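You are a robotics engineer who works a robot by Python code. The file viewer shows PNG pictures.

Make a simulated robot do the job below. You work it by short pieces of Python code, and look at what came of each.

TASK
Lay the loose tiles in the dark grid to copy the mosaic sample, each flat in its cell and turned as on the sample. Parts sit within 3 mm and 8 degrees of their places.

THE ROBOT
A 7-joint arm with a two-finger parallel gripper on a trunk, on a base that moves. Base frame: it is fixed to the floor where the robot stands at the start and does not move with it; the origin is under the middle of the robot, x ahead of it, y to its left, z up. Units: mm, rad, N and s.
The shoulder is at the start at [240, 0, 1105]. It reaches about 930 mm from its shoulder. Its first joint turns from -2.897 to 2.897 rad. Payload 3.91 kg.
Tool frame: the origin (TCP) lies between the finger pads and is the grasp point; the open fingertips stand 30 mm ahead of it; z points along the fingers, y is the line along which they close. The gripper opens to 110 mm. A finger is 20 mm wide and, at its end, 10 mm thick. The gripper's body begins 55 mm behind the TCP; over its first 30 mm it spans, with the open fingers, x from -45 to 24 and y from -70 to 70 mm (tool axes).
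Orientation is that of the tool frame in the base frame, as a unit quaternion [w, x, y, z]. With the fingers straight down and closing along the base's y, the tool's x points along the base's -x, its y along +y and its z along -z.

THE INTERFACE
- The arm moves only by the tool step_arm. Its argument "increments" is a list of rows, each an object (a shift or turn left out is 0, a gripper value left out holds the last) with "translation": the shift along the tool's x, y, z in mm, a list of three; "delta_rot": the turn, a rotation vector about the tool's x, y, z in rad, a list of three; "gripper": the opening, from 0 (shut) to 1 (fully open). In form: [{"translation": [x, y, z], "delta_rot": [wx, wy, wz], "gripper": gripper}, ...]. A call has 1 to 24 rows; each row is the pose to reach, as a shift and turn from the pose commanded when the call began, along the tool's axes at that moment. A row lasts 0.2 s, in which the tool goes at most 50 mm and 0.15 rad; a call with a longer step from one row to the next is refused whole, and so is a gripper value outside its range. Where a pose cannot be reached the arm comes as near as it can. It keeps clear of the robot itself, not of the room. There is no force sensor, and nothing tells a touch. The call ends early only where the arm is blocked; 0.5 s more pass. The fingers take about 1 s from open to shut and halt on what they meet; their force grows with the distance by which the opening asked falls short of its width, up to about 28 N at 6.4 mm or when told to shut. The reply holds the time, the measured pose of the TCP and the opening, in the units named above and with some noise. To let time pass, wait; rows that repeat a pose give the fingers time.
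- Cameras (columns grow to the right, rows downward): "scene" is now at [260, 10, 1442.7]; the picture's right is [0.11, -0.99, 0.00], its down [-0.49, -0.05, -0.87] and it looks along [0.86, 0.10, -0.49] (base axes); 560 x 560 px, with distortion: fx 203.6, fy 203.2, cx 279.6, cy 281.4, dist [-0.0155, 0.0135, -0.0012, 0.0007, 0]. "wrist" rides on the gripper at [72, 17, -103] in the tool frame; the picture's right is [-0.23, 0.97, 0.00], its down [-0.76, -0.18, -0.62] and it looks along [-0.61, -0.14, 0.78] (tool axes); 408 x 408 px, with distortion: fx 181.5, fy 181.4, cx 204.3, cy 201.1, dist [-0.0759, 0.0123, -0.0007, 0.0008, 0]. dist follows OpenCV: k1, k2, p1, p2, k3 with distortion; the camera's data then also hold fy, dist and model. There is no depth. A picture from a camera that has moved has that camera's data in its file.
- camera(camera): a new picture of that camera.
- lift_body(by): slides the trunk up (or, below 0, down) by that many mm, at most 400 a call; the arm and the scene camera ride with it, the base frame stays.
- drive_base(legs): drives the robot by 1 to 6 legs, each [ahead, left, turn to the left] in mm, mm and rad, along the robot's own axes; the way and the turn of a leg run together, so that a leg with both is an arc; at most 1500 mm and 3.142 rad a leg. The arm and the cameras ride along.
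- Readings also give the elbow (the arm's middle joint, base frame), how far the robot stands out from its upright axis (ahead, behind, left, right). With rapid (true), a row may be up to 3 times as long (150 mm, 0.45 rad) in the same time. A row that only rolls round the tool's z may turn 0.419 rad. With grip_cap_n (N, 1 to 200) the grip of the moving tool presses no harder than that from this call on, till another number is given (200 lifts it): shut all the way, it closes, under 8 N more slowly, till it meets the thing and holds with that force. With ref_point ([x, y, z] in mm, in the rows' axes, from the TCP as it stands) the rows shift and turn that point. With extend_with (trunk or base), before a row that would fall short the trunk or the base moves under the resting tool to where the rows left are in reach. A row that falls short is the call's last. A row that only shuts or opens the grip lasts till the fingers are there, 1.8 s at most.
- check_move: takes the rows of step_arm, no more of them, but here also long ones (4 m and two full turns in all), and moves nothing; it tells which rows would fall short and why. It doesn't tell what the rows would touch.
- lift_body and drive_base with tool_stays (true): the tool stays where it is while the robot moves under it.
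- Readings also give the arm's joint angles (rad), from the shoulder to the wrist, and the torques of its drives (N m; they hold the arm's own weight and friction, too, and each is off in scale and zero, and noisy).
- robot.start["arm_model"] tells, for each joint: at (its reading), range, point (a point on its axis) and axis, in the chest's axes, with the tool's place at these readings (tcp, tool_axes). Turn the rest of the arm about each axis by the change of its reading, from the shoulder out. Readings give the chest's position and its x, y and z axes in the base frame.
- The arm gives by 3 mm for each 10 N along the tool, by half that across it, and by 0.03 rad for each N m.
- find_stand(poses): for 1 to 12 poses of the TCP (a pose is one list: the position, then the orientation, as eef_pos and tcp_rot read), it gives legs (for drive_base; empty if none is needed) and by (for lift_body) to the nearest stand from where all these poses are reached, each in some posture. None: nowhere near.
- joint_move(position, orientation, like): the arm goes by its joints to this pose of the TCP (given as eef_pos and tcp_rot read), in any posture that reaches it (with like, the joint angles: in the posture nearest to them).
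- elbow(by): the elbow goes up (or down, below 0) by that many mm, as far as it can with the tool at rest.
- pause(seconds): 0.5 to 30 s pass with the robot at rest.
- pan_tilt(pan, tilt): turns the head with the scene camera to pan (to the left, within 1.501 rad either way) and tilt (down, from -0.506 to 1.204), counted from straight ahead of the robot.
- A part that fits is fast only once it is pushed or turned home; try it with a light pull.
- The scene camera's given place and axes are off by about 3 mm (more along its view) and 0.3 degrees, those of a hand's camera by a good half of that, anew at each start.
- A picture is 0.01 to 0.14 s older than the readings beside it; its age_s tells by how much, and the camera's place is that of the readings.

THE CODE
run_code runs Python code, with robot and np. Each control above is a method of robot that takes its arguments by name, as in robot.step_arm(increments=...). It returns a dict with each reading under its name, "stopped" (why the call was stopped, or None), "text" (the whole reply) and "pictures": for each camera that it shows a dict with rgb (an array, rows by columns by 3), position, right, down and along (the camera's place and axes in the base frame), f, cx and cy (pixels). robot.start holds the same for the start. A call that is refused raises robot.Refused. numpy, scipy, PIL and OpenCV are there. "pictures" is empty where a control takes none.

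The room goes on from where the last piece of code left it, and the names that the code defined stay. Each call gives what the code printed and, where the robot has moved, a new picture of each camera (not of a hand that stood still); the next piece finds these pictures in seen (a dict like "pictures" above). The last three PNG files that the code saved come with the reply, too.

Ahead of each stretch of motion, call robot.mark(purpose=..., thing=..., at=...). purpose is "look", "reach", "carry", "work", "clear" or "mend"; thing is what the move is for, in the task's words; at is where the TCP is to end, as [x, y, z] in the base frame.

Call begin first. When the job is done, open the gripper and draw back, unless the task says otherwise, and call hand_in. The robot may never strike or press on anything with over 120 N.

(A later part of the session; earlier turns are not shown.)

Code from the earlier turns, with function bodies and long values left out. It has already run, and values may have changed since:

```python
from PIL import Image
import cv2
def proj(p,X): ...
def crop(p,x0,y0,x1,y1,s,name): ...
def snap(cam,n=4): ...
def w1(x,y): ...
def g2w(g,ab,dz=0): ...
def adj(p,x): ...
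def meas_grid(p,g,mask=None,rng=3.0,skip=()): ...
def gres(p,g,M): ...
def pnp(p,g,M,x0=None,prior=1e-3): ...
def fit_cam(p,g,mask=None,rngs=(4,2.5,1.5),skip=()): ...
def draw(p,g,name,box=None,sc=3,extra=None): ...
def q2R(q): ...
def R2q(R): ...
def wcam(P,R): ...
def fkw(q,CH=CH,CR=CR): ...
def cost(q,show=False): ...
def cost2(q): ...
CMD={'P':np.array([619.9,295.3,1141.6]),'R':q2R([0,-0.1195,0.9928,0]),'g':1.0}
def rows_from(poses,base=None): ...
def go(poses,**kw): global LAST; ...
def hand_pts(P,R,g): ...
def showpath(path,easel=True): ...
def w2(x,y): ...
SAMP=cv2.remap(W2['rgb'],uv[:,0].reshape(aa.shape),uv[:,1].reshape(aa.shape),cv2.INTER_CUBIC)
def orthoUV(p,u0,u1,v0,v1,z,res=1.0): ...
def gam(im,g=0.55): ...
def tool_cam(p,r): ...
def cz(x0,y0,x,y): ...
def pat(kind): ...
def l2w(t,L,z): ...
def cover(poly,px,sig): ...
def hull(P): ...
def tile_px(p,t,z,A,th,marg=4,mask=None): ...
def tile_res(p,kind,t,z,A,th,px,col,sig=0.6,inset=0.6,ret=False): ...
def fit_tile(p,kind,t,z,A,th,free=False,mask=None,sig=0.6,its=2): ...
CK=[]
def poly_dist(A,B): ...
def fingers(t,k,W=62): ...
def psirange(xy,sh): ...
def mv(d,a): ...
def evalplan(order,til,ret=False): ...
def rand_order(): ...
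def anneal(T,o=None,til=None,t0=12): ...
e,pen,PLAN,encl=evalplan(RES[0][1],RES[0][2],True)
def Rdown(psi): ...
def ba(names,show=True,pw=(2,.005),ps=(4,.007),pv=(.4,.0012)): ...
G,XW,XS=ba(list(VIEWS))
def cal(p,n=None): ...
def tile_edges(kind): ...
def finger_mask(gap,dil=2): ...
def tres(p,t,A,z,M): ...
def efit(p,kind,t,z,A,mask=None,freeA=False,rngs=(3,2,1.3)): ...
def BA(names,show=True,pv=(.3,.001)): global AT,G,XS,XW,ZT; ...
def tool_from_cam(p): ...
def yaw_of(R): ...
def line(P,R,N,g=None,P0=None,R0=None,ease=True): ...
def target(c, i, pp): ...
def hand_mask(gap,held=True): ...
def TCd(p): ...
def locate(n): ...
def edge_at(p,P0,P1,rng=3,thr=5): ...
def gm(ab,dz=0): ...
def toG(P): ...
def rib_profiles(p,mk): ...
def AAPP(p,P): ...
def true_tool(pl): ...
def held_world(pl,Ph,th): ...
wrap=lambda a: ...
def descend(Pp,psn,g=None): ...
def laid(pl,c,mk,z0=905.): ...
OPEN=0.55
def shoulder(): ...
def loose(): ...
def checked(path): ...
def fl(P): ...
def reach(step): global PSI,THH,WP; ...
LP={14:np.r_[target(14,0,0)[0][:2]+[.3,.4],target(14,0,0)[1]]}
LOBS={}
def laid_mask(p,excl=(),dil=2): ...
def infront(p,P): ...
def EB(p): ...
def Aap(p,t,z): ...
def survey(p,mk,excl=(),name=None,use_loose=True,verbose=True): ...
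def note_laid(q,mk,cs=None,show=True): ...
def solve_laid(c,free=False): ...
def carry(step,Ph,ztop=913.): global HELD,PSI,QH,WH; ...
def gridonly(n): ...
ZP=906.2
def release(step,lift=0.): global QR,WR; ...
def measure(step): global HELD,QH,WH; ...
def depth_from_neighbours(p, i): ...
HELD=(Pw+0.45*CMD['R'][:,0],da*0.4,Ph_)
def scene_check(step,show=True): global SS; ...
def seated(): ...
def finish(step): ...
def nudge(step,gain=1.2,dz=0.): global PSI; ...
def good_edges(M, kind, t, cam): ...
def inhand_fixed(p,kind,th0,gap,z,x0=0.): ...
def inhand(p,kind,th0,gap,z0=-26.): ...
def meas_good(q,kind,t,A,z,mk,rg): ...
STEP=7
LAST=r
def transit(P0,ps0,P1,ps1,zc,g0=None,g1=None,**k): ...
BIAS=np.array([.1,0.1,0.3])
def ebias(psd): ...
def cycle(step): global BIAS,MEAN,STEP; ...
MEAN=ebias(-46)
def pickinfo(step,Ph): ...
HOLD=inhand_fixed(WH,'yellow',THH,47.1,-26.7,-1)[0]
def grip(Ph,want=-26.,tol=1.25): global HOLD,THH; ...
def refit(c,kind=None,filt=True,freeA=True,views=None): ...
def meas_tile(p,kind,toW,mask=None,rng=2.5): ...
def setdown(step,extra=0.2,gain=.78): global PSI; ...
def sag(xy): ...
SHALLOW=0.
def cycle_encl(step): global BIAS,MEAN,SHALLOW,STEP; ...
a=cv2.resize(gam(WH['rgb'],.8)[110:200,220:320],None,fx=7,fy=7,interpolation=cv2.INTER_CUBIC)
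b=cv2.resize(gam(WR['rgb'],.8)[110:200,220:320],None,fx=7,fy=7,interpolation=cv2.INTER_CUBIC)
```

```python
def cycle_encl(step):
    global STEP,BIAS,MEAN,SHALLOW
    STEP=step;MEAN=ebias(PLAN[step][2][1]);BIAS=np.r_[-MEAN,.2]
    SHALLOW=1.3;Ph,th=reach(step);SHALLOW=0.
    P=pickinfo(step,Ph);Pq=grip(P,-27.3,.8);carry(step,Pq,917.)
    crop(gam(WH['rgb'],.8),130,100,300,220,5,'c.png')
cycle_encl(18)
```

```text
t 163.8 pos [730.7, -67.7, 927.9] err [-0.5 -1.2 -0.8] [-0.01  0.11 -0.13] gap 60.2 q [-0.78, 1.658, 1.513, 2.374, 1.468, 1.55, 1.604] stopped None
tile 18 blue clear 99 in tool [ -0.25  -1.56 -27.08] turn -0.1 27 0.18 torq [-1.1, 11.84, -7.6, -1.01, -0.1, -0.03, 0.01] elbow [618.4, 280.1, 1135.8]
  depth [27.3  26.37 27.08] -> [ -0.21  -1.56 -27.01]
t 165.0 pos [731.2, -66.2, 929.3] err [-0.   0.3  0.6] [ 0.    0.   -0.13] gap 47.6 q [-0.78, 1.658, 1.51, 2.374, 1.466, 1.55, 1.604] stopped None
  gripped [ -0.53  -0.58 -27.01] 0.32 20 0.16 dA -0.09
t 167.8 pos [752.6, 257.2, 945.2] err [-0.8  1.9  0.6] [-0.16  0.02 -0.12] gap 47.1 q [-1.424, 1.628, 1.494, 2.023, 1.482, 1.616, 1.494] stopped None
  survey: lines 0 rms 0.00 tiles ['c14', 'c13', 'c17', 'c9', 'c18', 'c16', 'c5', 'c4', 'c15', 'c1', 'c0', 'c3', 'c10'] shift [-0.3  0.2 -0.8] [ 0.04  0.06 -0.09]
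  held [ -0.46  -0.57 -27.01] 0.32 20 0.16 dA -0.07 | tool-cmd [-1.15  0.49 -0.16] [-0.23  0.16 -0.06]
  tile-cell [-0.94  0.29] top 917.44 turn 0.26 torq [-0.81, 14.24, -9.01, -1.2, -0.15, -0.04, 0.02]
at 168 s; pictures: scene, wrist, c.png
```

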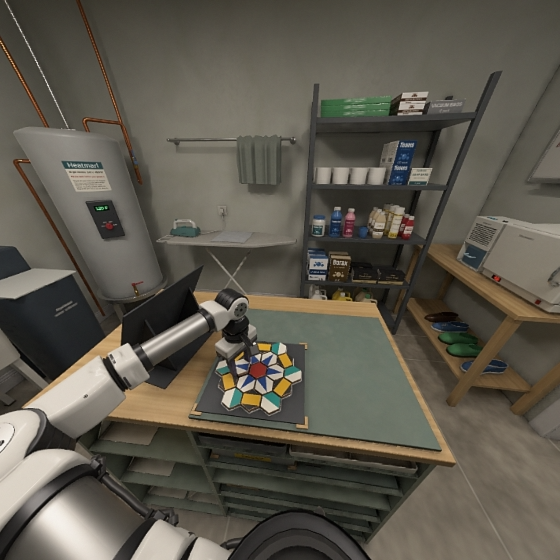

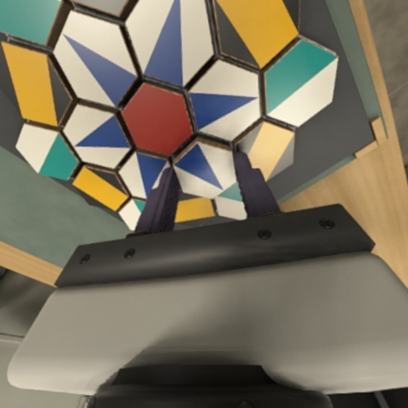

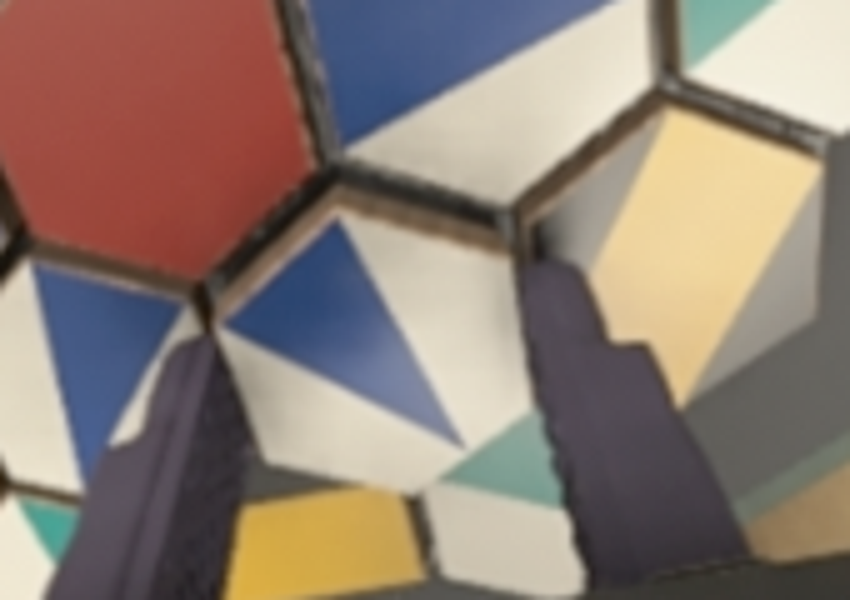

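```python
HOV=HELD
setdown(18,extra=(30+HOLD[2])+1.8)
Pw,aw=held_world(QH,HOV[2],THH);print('with the hover grip:',(Pw[:2]-target(8,0,0)[0][:2]).round(2))
crop(gam(WH['rgb'],.8),130,100,300,220,5,'c.png')
```

```text
t 168.7 pos [754.2, 256.1, 938.8] err [0.1 1.  0.6] [-0.16  0.02  0.14] gap 47.1 q [-1.419, 1.621, 1.506, 2.021, 1.494, 1.607, 1.494] stopped None
  survey: lines 0 rms 0.00 tiles ['c14', 'c13', 'c17', 'c9', 'c18', 'c16', 'c5', 'c4', 'c15', 'c1', 'c0', 'c3', 'c10'] shift [ 0.6  0.3 -0.5] [ 0.11  0.05 -0.03]
  held [ -0.41  -0.5  -27.01] 0.29 20 0.16 dA -0.03 | tool-cmd [-0.24  0.56  0.35] [-0.19  0.1   0.16]
  tile-cell [0.78 0.09] top 911.5 turn 0.19 torq [-0.55, 14.65, -8.89, -0.71, -0.1, -0.09, -0.03]
with the hover grip: [0.73 0.16]
at 169 s; pictures: scene, wrist, c.png
```

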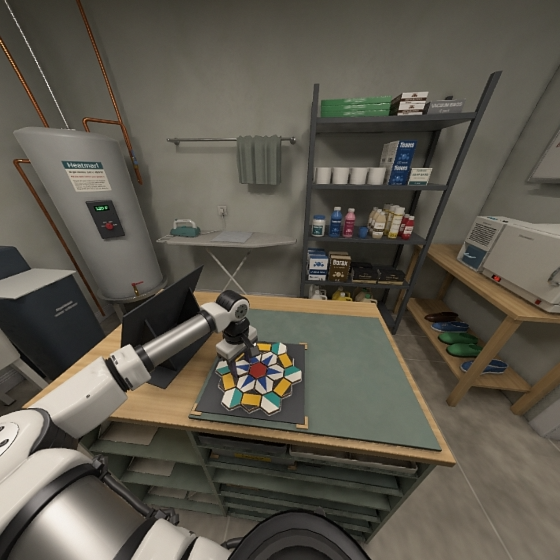

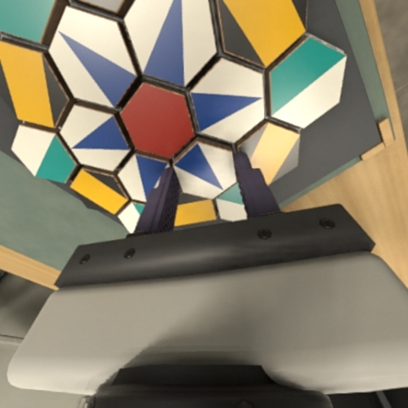

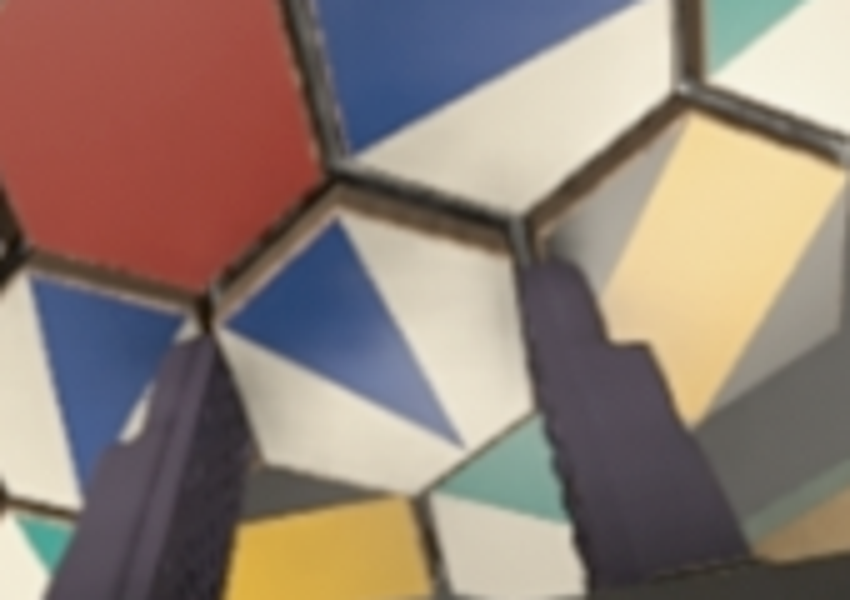

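```python
nudge(18,0.85)
```

```text
t 169.2 pos [752.4, 254.8, 939.5] err [-1.  -0.2  1.3] [-0.09 -0.07  0.07] gap 47.1 q [-1.422, 1.621, 1.504, 2.025, 1.494, 1.607, 1.492] stopped None
  survey: lines 0 rms 0.00 tiles ['c14', 'c13', 'c17', 'c9', 'c18', 'c16', 'c5', 'c4', 'c15', 'c1', 'c0', 'c3', 'c10'] shift [-0.7 -0.7  0.8] [ 0.04  0.07 -0.03]
  held [ -0.43  -0.5  -27.01] 0.22 20 0.16 dA -0.02 | tool-cmd [0.16 0.5  0.09] [-0.23  0.09  0.23]
  tile-cell [ 0.52 -0.05] top 911.24 turn 0.1 torq [-1.03, 14.64, -8.77, -0.64, -0.24, 0.1, 0.0]
at 169 s; pictures: scene, wrist
```

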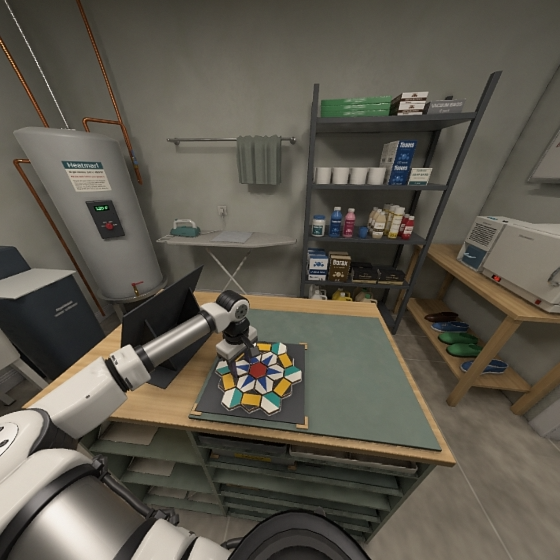

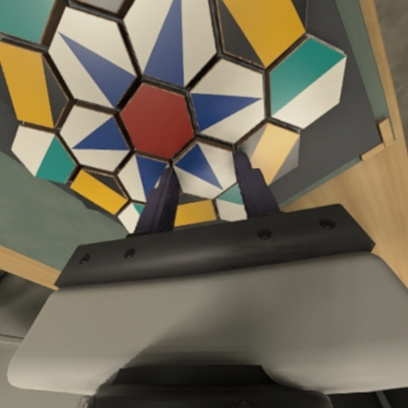

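```python
release(18)
crop(gam(WR['rgb'],.8),130,100,300,220,6,'a.png')
```

```text
t 170.0 pos [752.2, 254.7, 939.5] err [-1.2 -0.3  1.3] [-0.09 -0.07  0.07] gap 60.4 q [-1.422, 1.621, 1.506, 2.025, 1.494, 1.607, 1.492] stopped None
  survey: lines 0 rms 0.00 tiles ['c14', 'c13', 'c17', 'c9', 'c18', 'c7', 'c5', 'c4', 'c15', 'c1', 'c0', 'c10'] shift [-0.4 -1.   0.5] [ 0.03  0.07 -0.  ]
  laid {'at_z0': array([0.06, 0.01]), 'bysize': array([ -0.1 ,  -0.27, 906.76]), 'ang': np.float64(0.3), 'n': 28, 'rms': np.float64(0.16)}
at 170 s; pictures: scene, wrist, a.png
```

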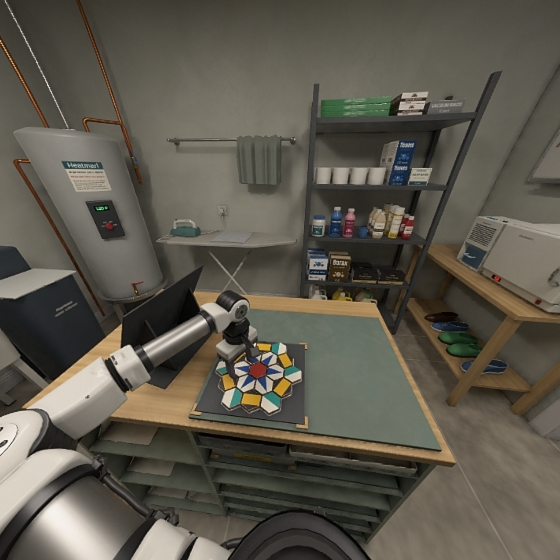

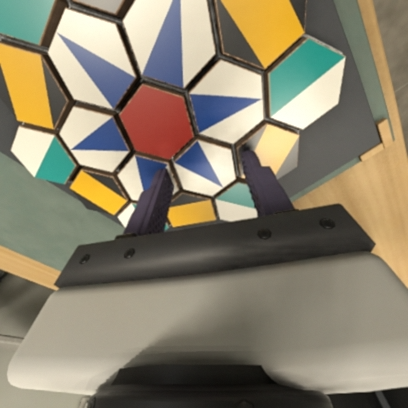

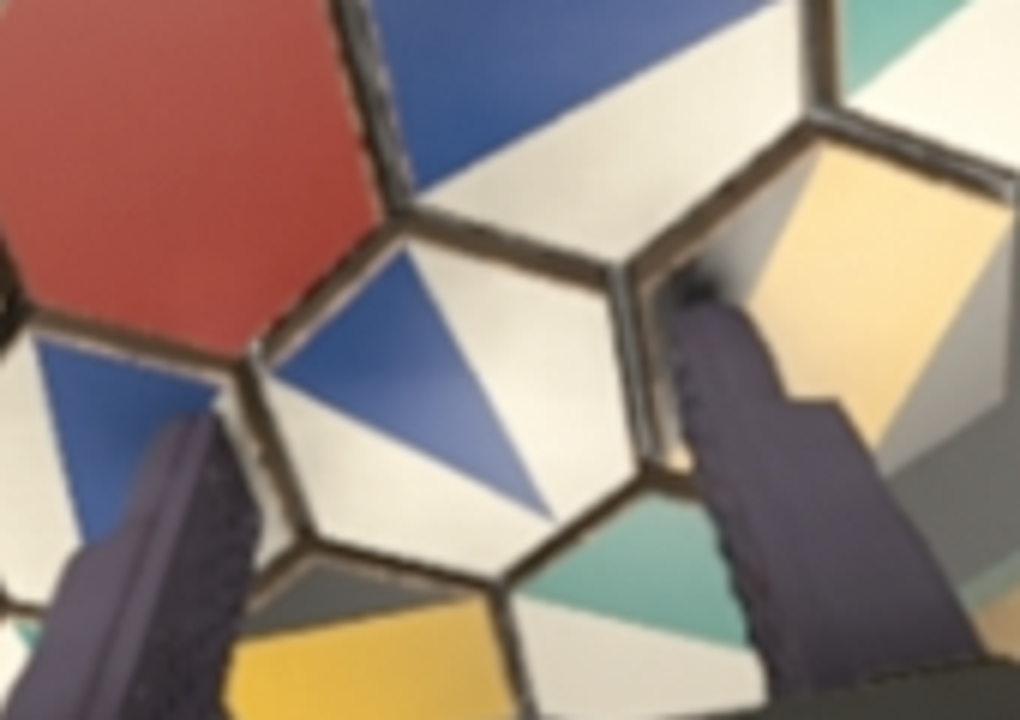

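```python
P0=CMD['P'].copy();Pe=np.array([690,200,1100.]);R0=CMD['R']
rows=[(P0+np.r_[(Pe-P0)[:2]*a,(Pe-P0)[2]*b],R0,g) for a,b,g in((0,.09,OPEN),(.1,.28,.7),(.33,.52,.9),(.62,.75,1),(.86,.91,1),(.99,.993,1),(1,1,1))]
showpath(rows);checked(rows)
robot.mark(purpose='clear',thing='mosaic',at=fl(Pe))
r=go(rows)
WF=snap('wrist',8);SF=snap('scene',8)
QF=survey(WF,finger_mask(110,2));note_laid(QF,finger_mask(110,1))
qs=survey(SF,None)
for c in range(19): print(CK[c],solve_laid(c,True))
def topview(q,z):
    aa,bb=np.meshgrid(np.linspace(2.9,-2.9,696),np.linspace(2.9,-2.9,696),indexing='ij')
    uv=proj(q,g2w(G,np.c_[aa.ravel(),bb.ravel()],z-G[2])).astype(np.float32)
    return cv2.remap(q['rgb'],uv[:,0].reshape(aa.shape),uv[:,1].reshape(aa.shape),cv2.INTER_CUBIC)
sm=cv2.resize(np.clip(SAMP*1.3,0,255).astype(np.uint8)[105:975,15:885],(696,696))
Image.fromarray(np.hstack([sm,topview(QF,ZP)])).save('a.png')
Image.fromarray(topview(qs,ZP)).save('b.png')
```

```text
[753. 255. 953.] 15 0.0 0.55 193.0
[747. 250. 983.] 32 0.0 0.7 183.0
[ 732.  237. 1022.] 43 0.0 0.9 184.0
[ 714.  221. 1060.] 44 0.0 1 196.0
[ 699.  208. 1085.] 33 0.0 1 210.0
[ 691.  201. 1099.] 17 0.0 1 217.0
[ 690.  200. 1100.] 1 0.0 1 217.0
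t 171.9 pos [689.4, 199.2, 1100.3] err [-0.6 -0.8  0.3] [0.   0.   0.14] gap 109.8 q [-1.552, 1.883, 1.143, 2.138, 1.073, 1.738, 1.401] stopped None
  survey: lines 0 rms 0.00 tiles ['c14', 'c13', 'c9', 'c18', 'c7', 'c16', 'c5', 'c4', 'c15', 'c1', 'c12', 'c11', 'c0', 'c2', 'c6', 'c3', 'c10', 'c8'] shift [ 0.4  0.9 -0.6] [-0.03  0.02 -0.07]
  survey: lines 8 rms 0.08 tiles ['c14', 'c13', 'c17', 'c9', 'c18', 'c7', 'c16', 'c5', 'c4', 'c15', 'c1', 'c12', 'c11', 'c0', 'c2', 'c6', 'c3', 'c10', 'c8'] shift [-0.4  0.1 -0. ] [-0.02  0.05  0.09]
teal cell 0 views 10 off [-0.13 -0.15] turn 0.1 top 905.95+-0.10 tilt [-0.7  1.4]+-0.3
yellow cell 1 views 9 off [0.07 0.82] turn -0.4 top 906.34+-0.09 tilt [-0.2  0.4]+-0.5
teal cell 2 views 7 off [-0.06  0.97] turn -0.2 top 906.28+-0.10 tilt [-0.2  1.5]+-0.4
yellow cell 3 views 3 off [-0.42 -0.41] turn -0.4 top 906.71+-0.22 tilt [ 1.2 -0.5]+-0.8
blue cell 4 views 26 off [-0.01 -0.16] turn -0.2 top 906.41+-0.02 tilt [-0.6 -0.1]+-0.1
blue cell 5 views 34 off [-0.06  0.16] turn -0.2 top 906.40+-0.02 tilt [-0.4  0.1]+-0.1
yellow cell 6 views 5 off [0.04 0.36] turn -0.2 top 906.24+-0.10 tilt [1.1 0. ]+-0.9
teal cell 7 views 11 off [ 0.34 -0.2 ] turn 0.2 top 906.36+-0.05 tilt [0.4 0.8]+-0.1
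blue cell 8 views 2 off [-0.06 -0.6 ] turn 0.7 top 907.00+-0.42 tilt [-1.8  1.2]+-0.6
red cell 9 views 34 off [-0.16  0.64] turn -0.3 top 906.12+-0.02 tilt [0.3 0.8]+-0.1
blue cell 10 views 6 off [-0.26  0.48] turn 0.2 top 905.95+-0.12 tilt [-0.2 -0.5]+-0.2
teal cell 11 views 12 off [0.09 0.14] turn 0.0 top 906.34+-0.05 tilt [ 0.5 -0.1]+-0.1
yellow cell 12 views 5 off [-0.05  0.16] turn -0.3 top 906.29+-0.09 tilt [0.3 0.1]+-0.5
blue cell 13 views 42 off [ 0.2  -0.14] turn 0.2 top 906.28+-0.02 tilt [0.3 0.2]+-0.1
blue cell 14 views 41 off [0.28 0.05] turn -0.0 top 906.24+-0.02 tilt [0.2 0.1]+-0.1
yellow cell 15 views 10 off [-0.04  0.27] turn 0.3 top 906.39+-0.05 tilt [-0.2  0.4]+-0.3
teal cell 16 views 12 off [ 0.09 -0.06] turn -0.1 top 906.16+-0.07 tilt [0.3 0.3]+-0.2
yellow cell 17 views 30 off [0.42 0.64] turn 0.5 top 906.51+-0.03 tilt [-0.1  0.9]+-0.1
teal cell 18 views 20 off [0.22 0.31] turn 0.1 top 906.20+-0.03 tilt [0.1 0.1]+-0.1
at 172 s; pictures: scene, wrist, a.png, b.png
```

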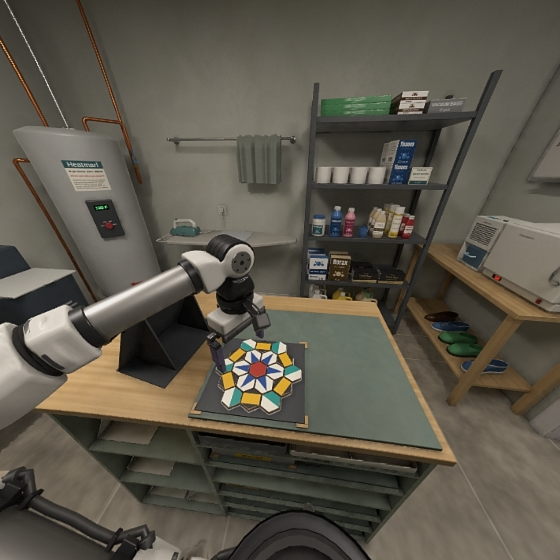

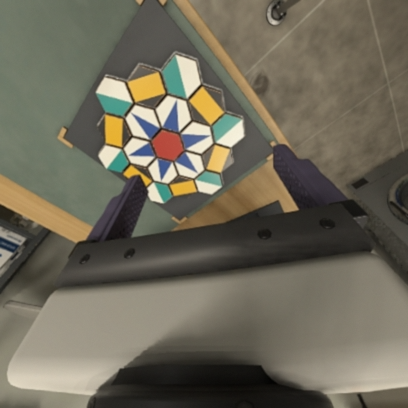

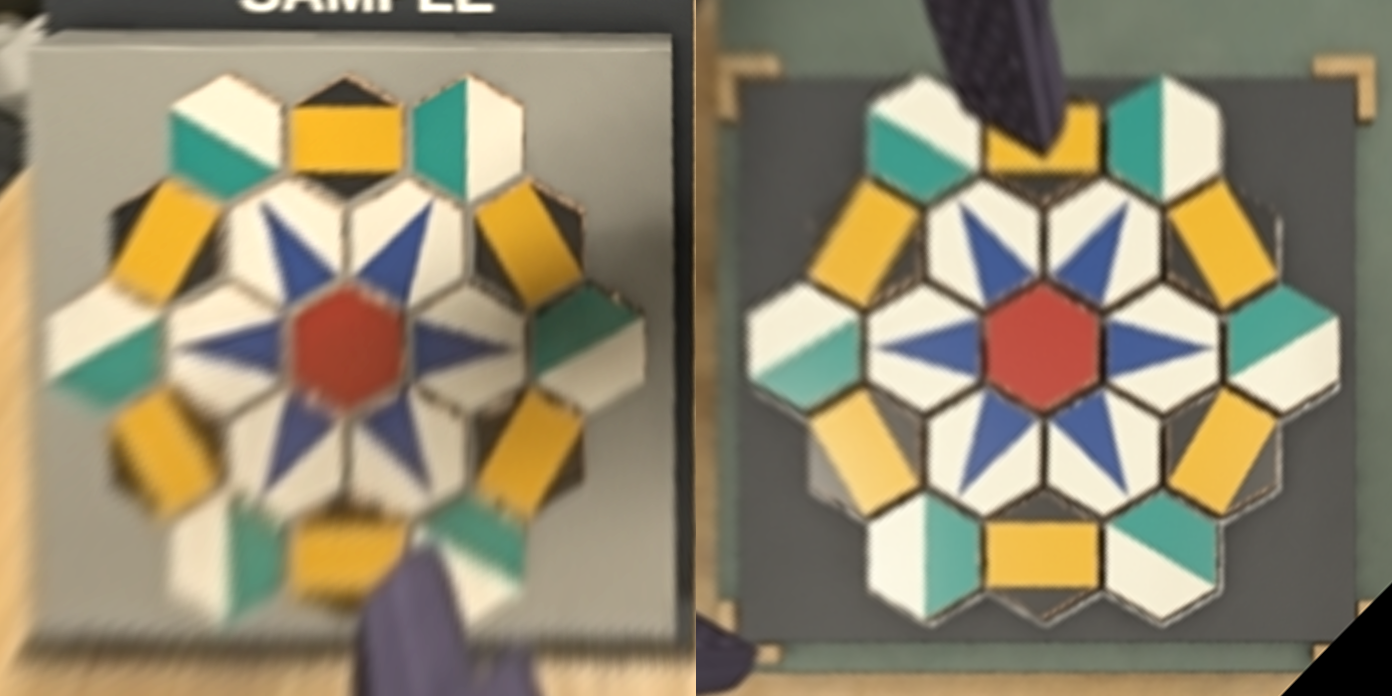

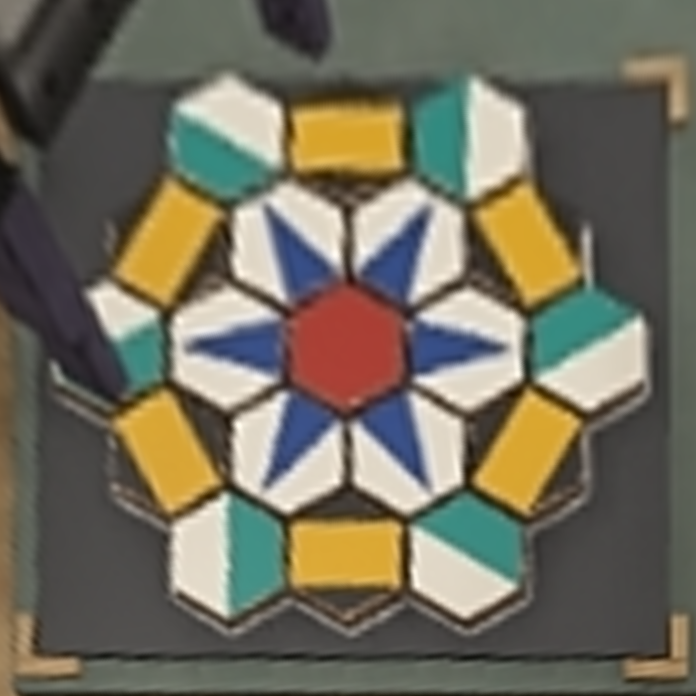

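```python
note_laid(qs,None)
keep=dict(LOBS)
for c in (8,4,5,10,14,13,3):
    LOBS[c]=[o for o in keep[c] if o[0] is QR or o[0] is QF or o[0] is qs]
    print(solve_laid(c,True))
LOBS.update(keep)
t=np.r_[target(8,0,0)[0][:2],target(8,0,0)[1]]
for q,mk in ((QR,finger_mask(60.4,0)),(QF,None),(qs,None)):
    x,M=efit(q,'blue',t,906.3,Aap(q,t,906.3),mk,False,(1.5,1.2));print((x[:2]-t[:2]).round(2),np.degrees(x[2]-t[2]).round(1),tres(q,x,x[3],906.3,M).std().round(2))
# easel unmoved?
print(proj(cal(SF),[[938,480,1143],[935,451,887]]).round())
crop(gam(SF['rgb'],.8),110,255,320,435,5,'a.png')
```

```text
cell 8 views 3 off [-0.08 -0.59] turn 0.7 top 907.04+-0.32 tilt [-1.9  1.1]+-0.5
cell 4 views 3 off [ 0.08 -0.27] turn 0.1 top 906.80+-0.20 tilt [-1.5 -0.8]+-0.6
cell 5 views 3 off [-0.02  0.12] turn -0.3 top 906.22+-0.24 tilt [-0.7  0.6]+-0.8
cell 10 views 3 off [-0.3   0.51] turn 0.2 top 906.10+-0.19 tilt [-0.6 -0.6]+-0.4
cell 14 views 3 off [0.44 0.22] turn -0.4 top 905.79+-0.26 tilt [ 1. -1.]+-0.4
cell 13 views 3 off [0.01 0.05] turn 0.1 top 905.95+-0.54 tilt [0.6 0.3]+-0.7
cell 3 views 2 off [-0.61 -0.28] turn -0.1 top 906.59+-1.01 tilt [ 1.  -1.2]+-2.1
[ 0.01 -0.03] 0.3 0.16
[ 0.09 -0.23] 0.1 0.16
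[0.37 0.  ] 0.3 0.18
[[204. 262.]
 [221. 320.]]
at 172 s; pictures: a.png
```

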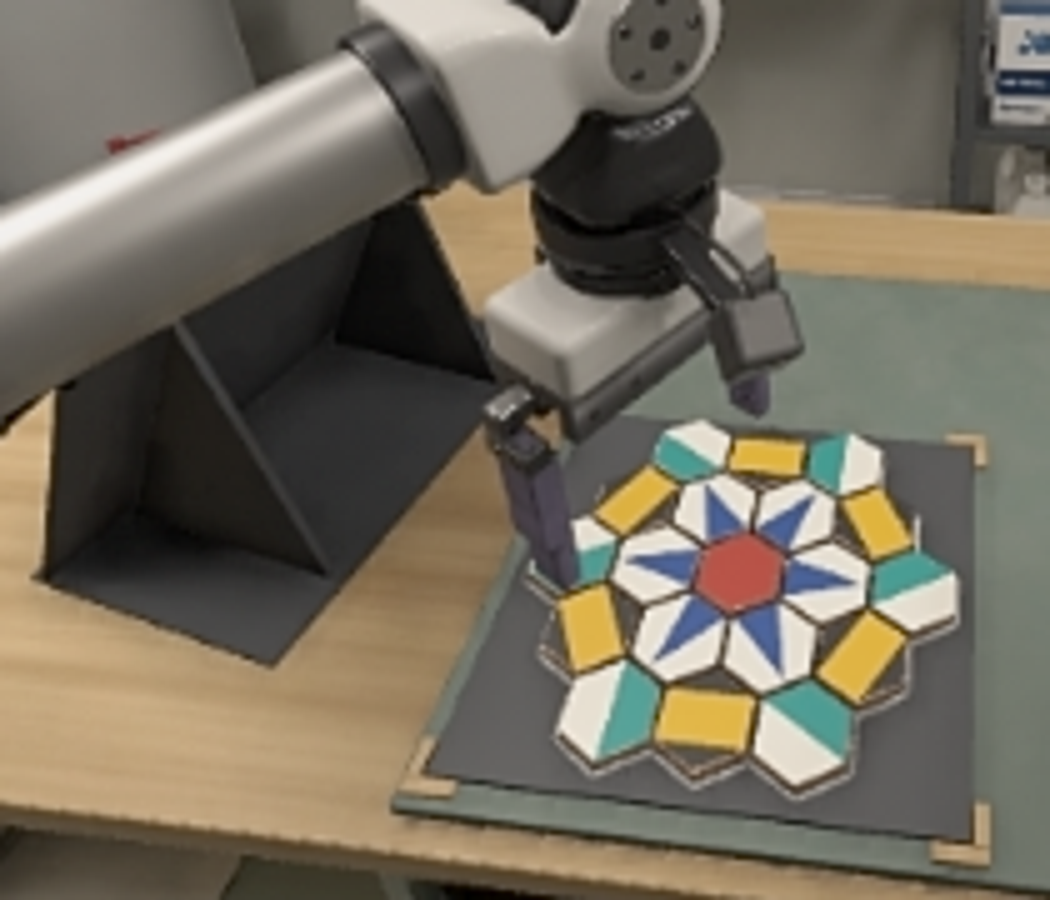

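Request:
hand_in()

```text
Handed in.
```

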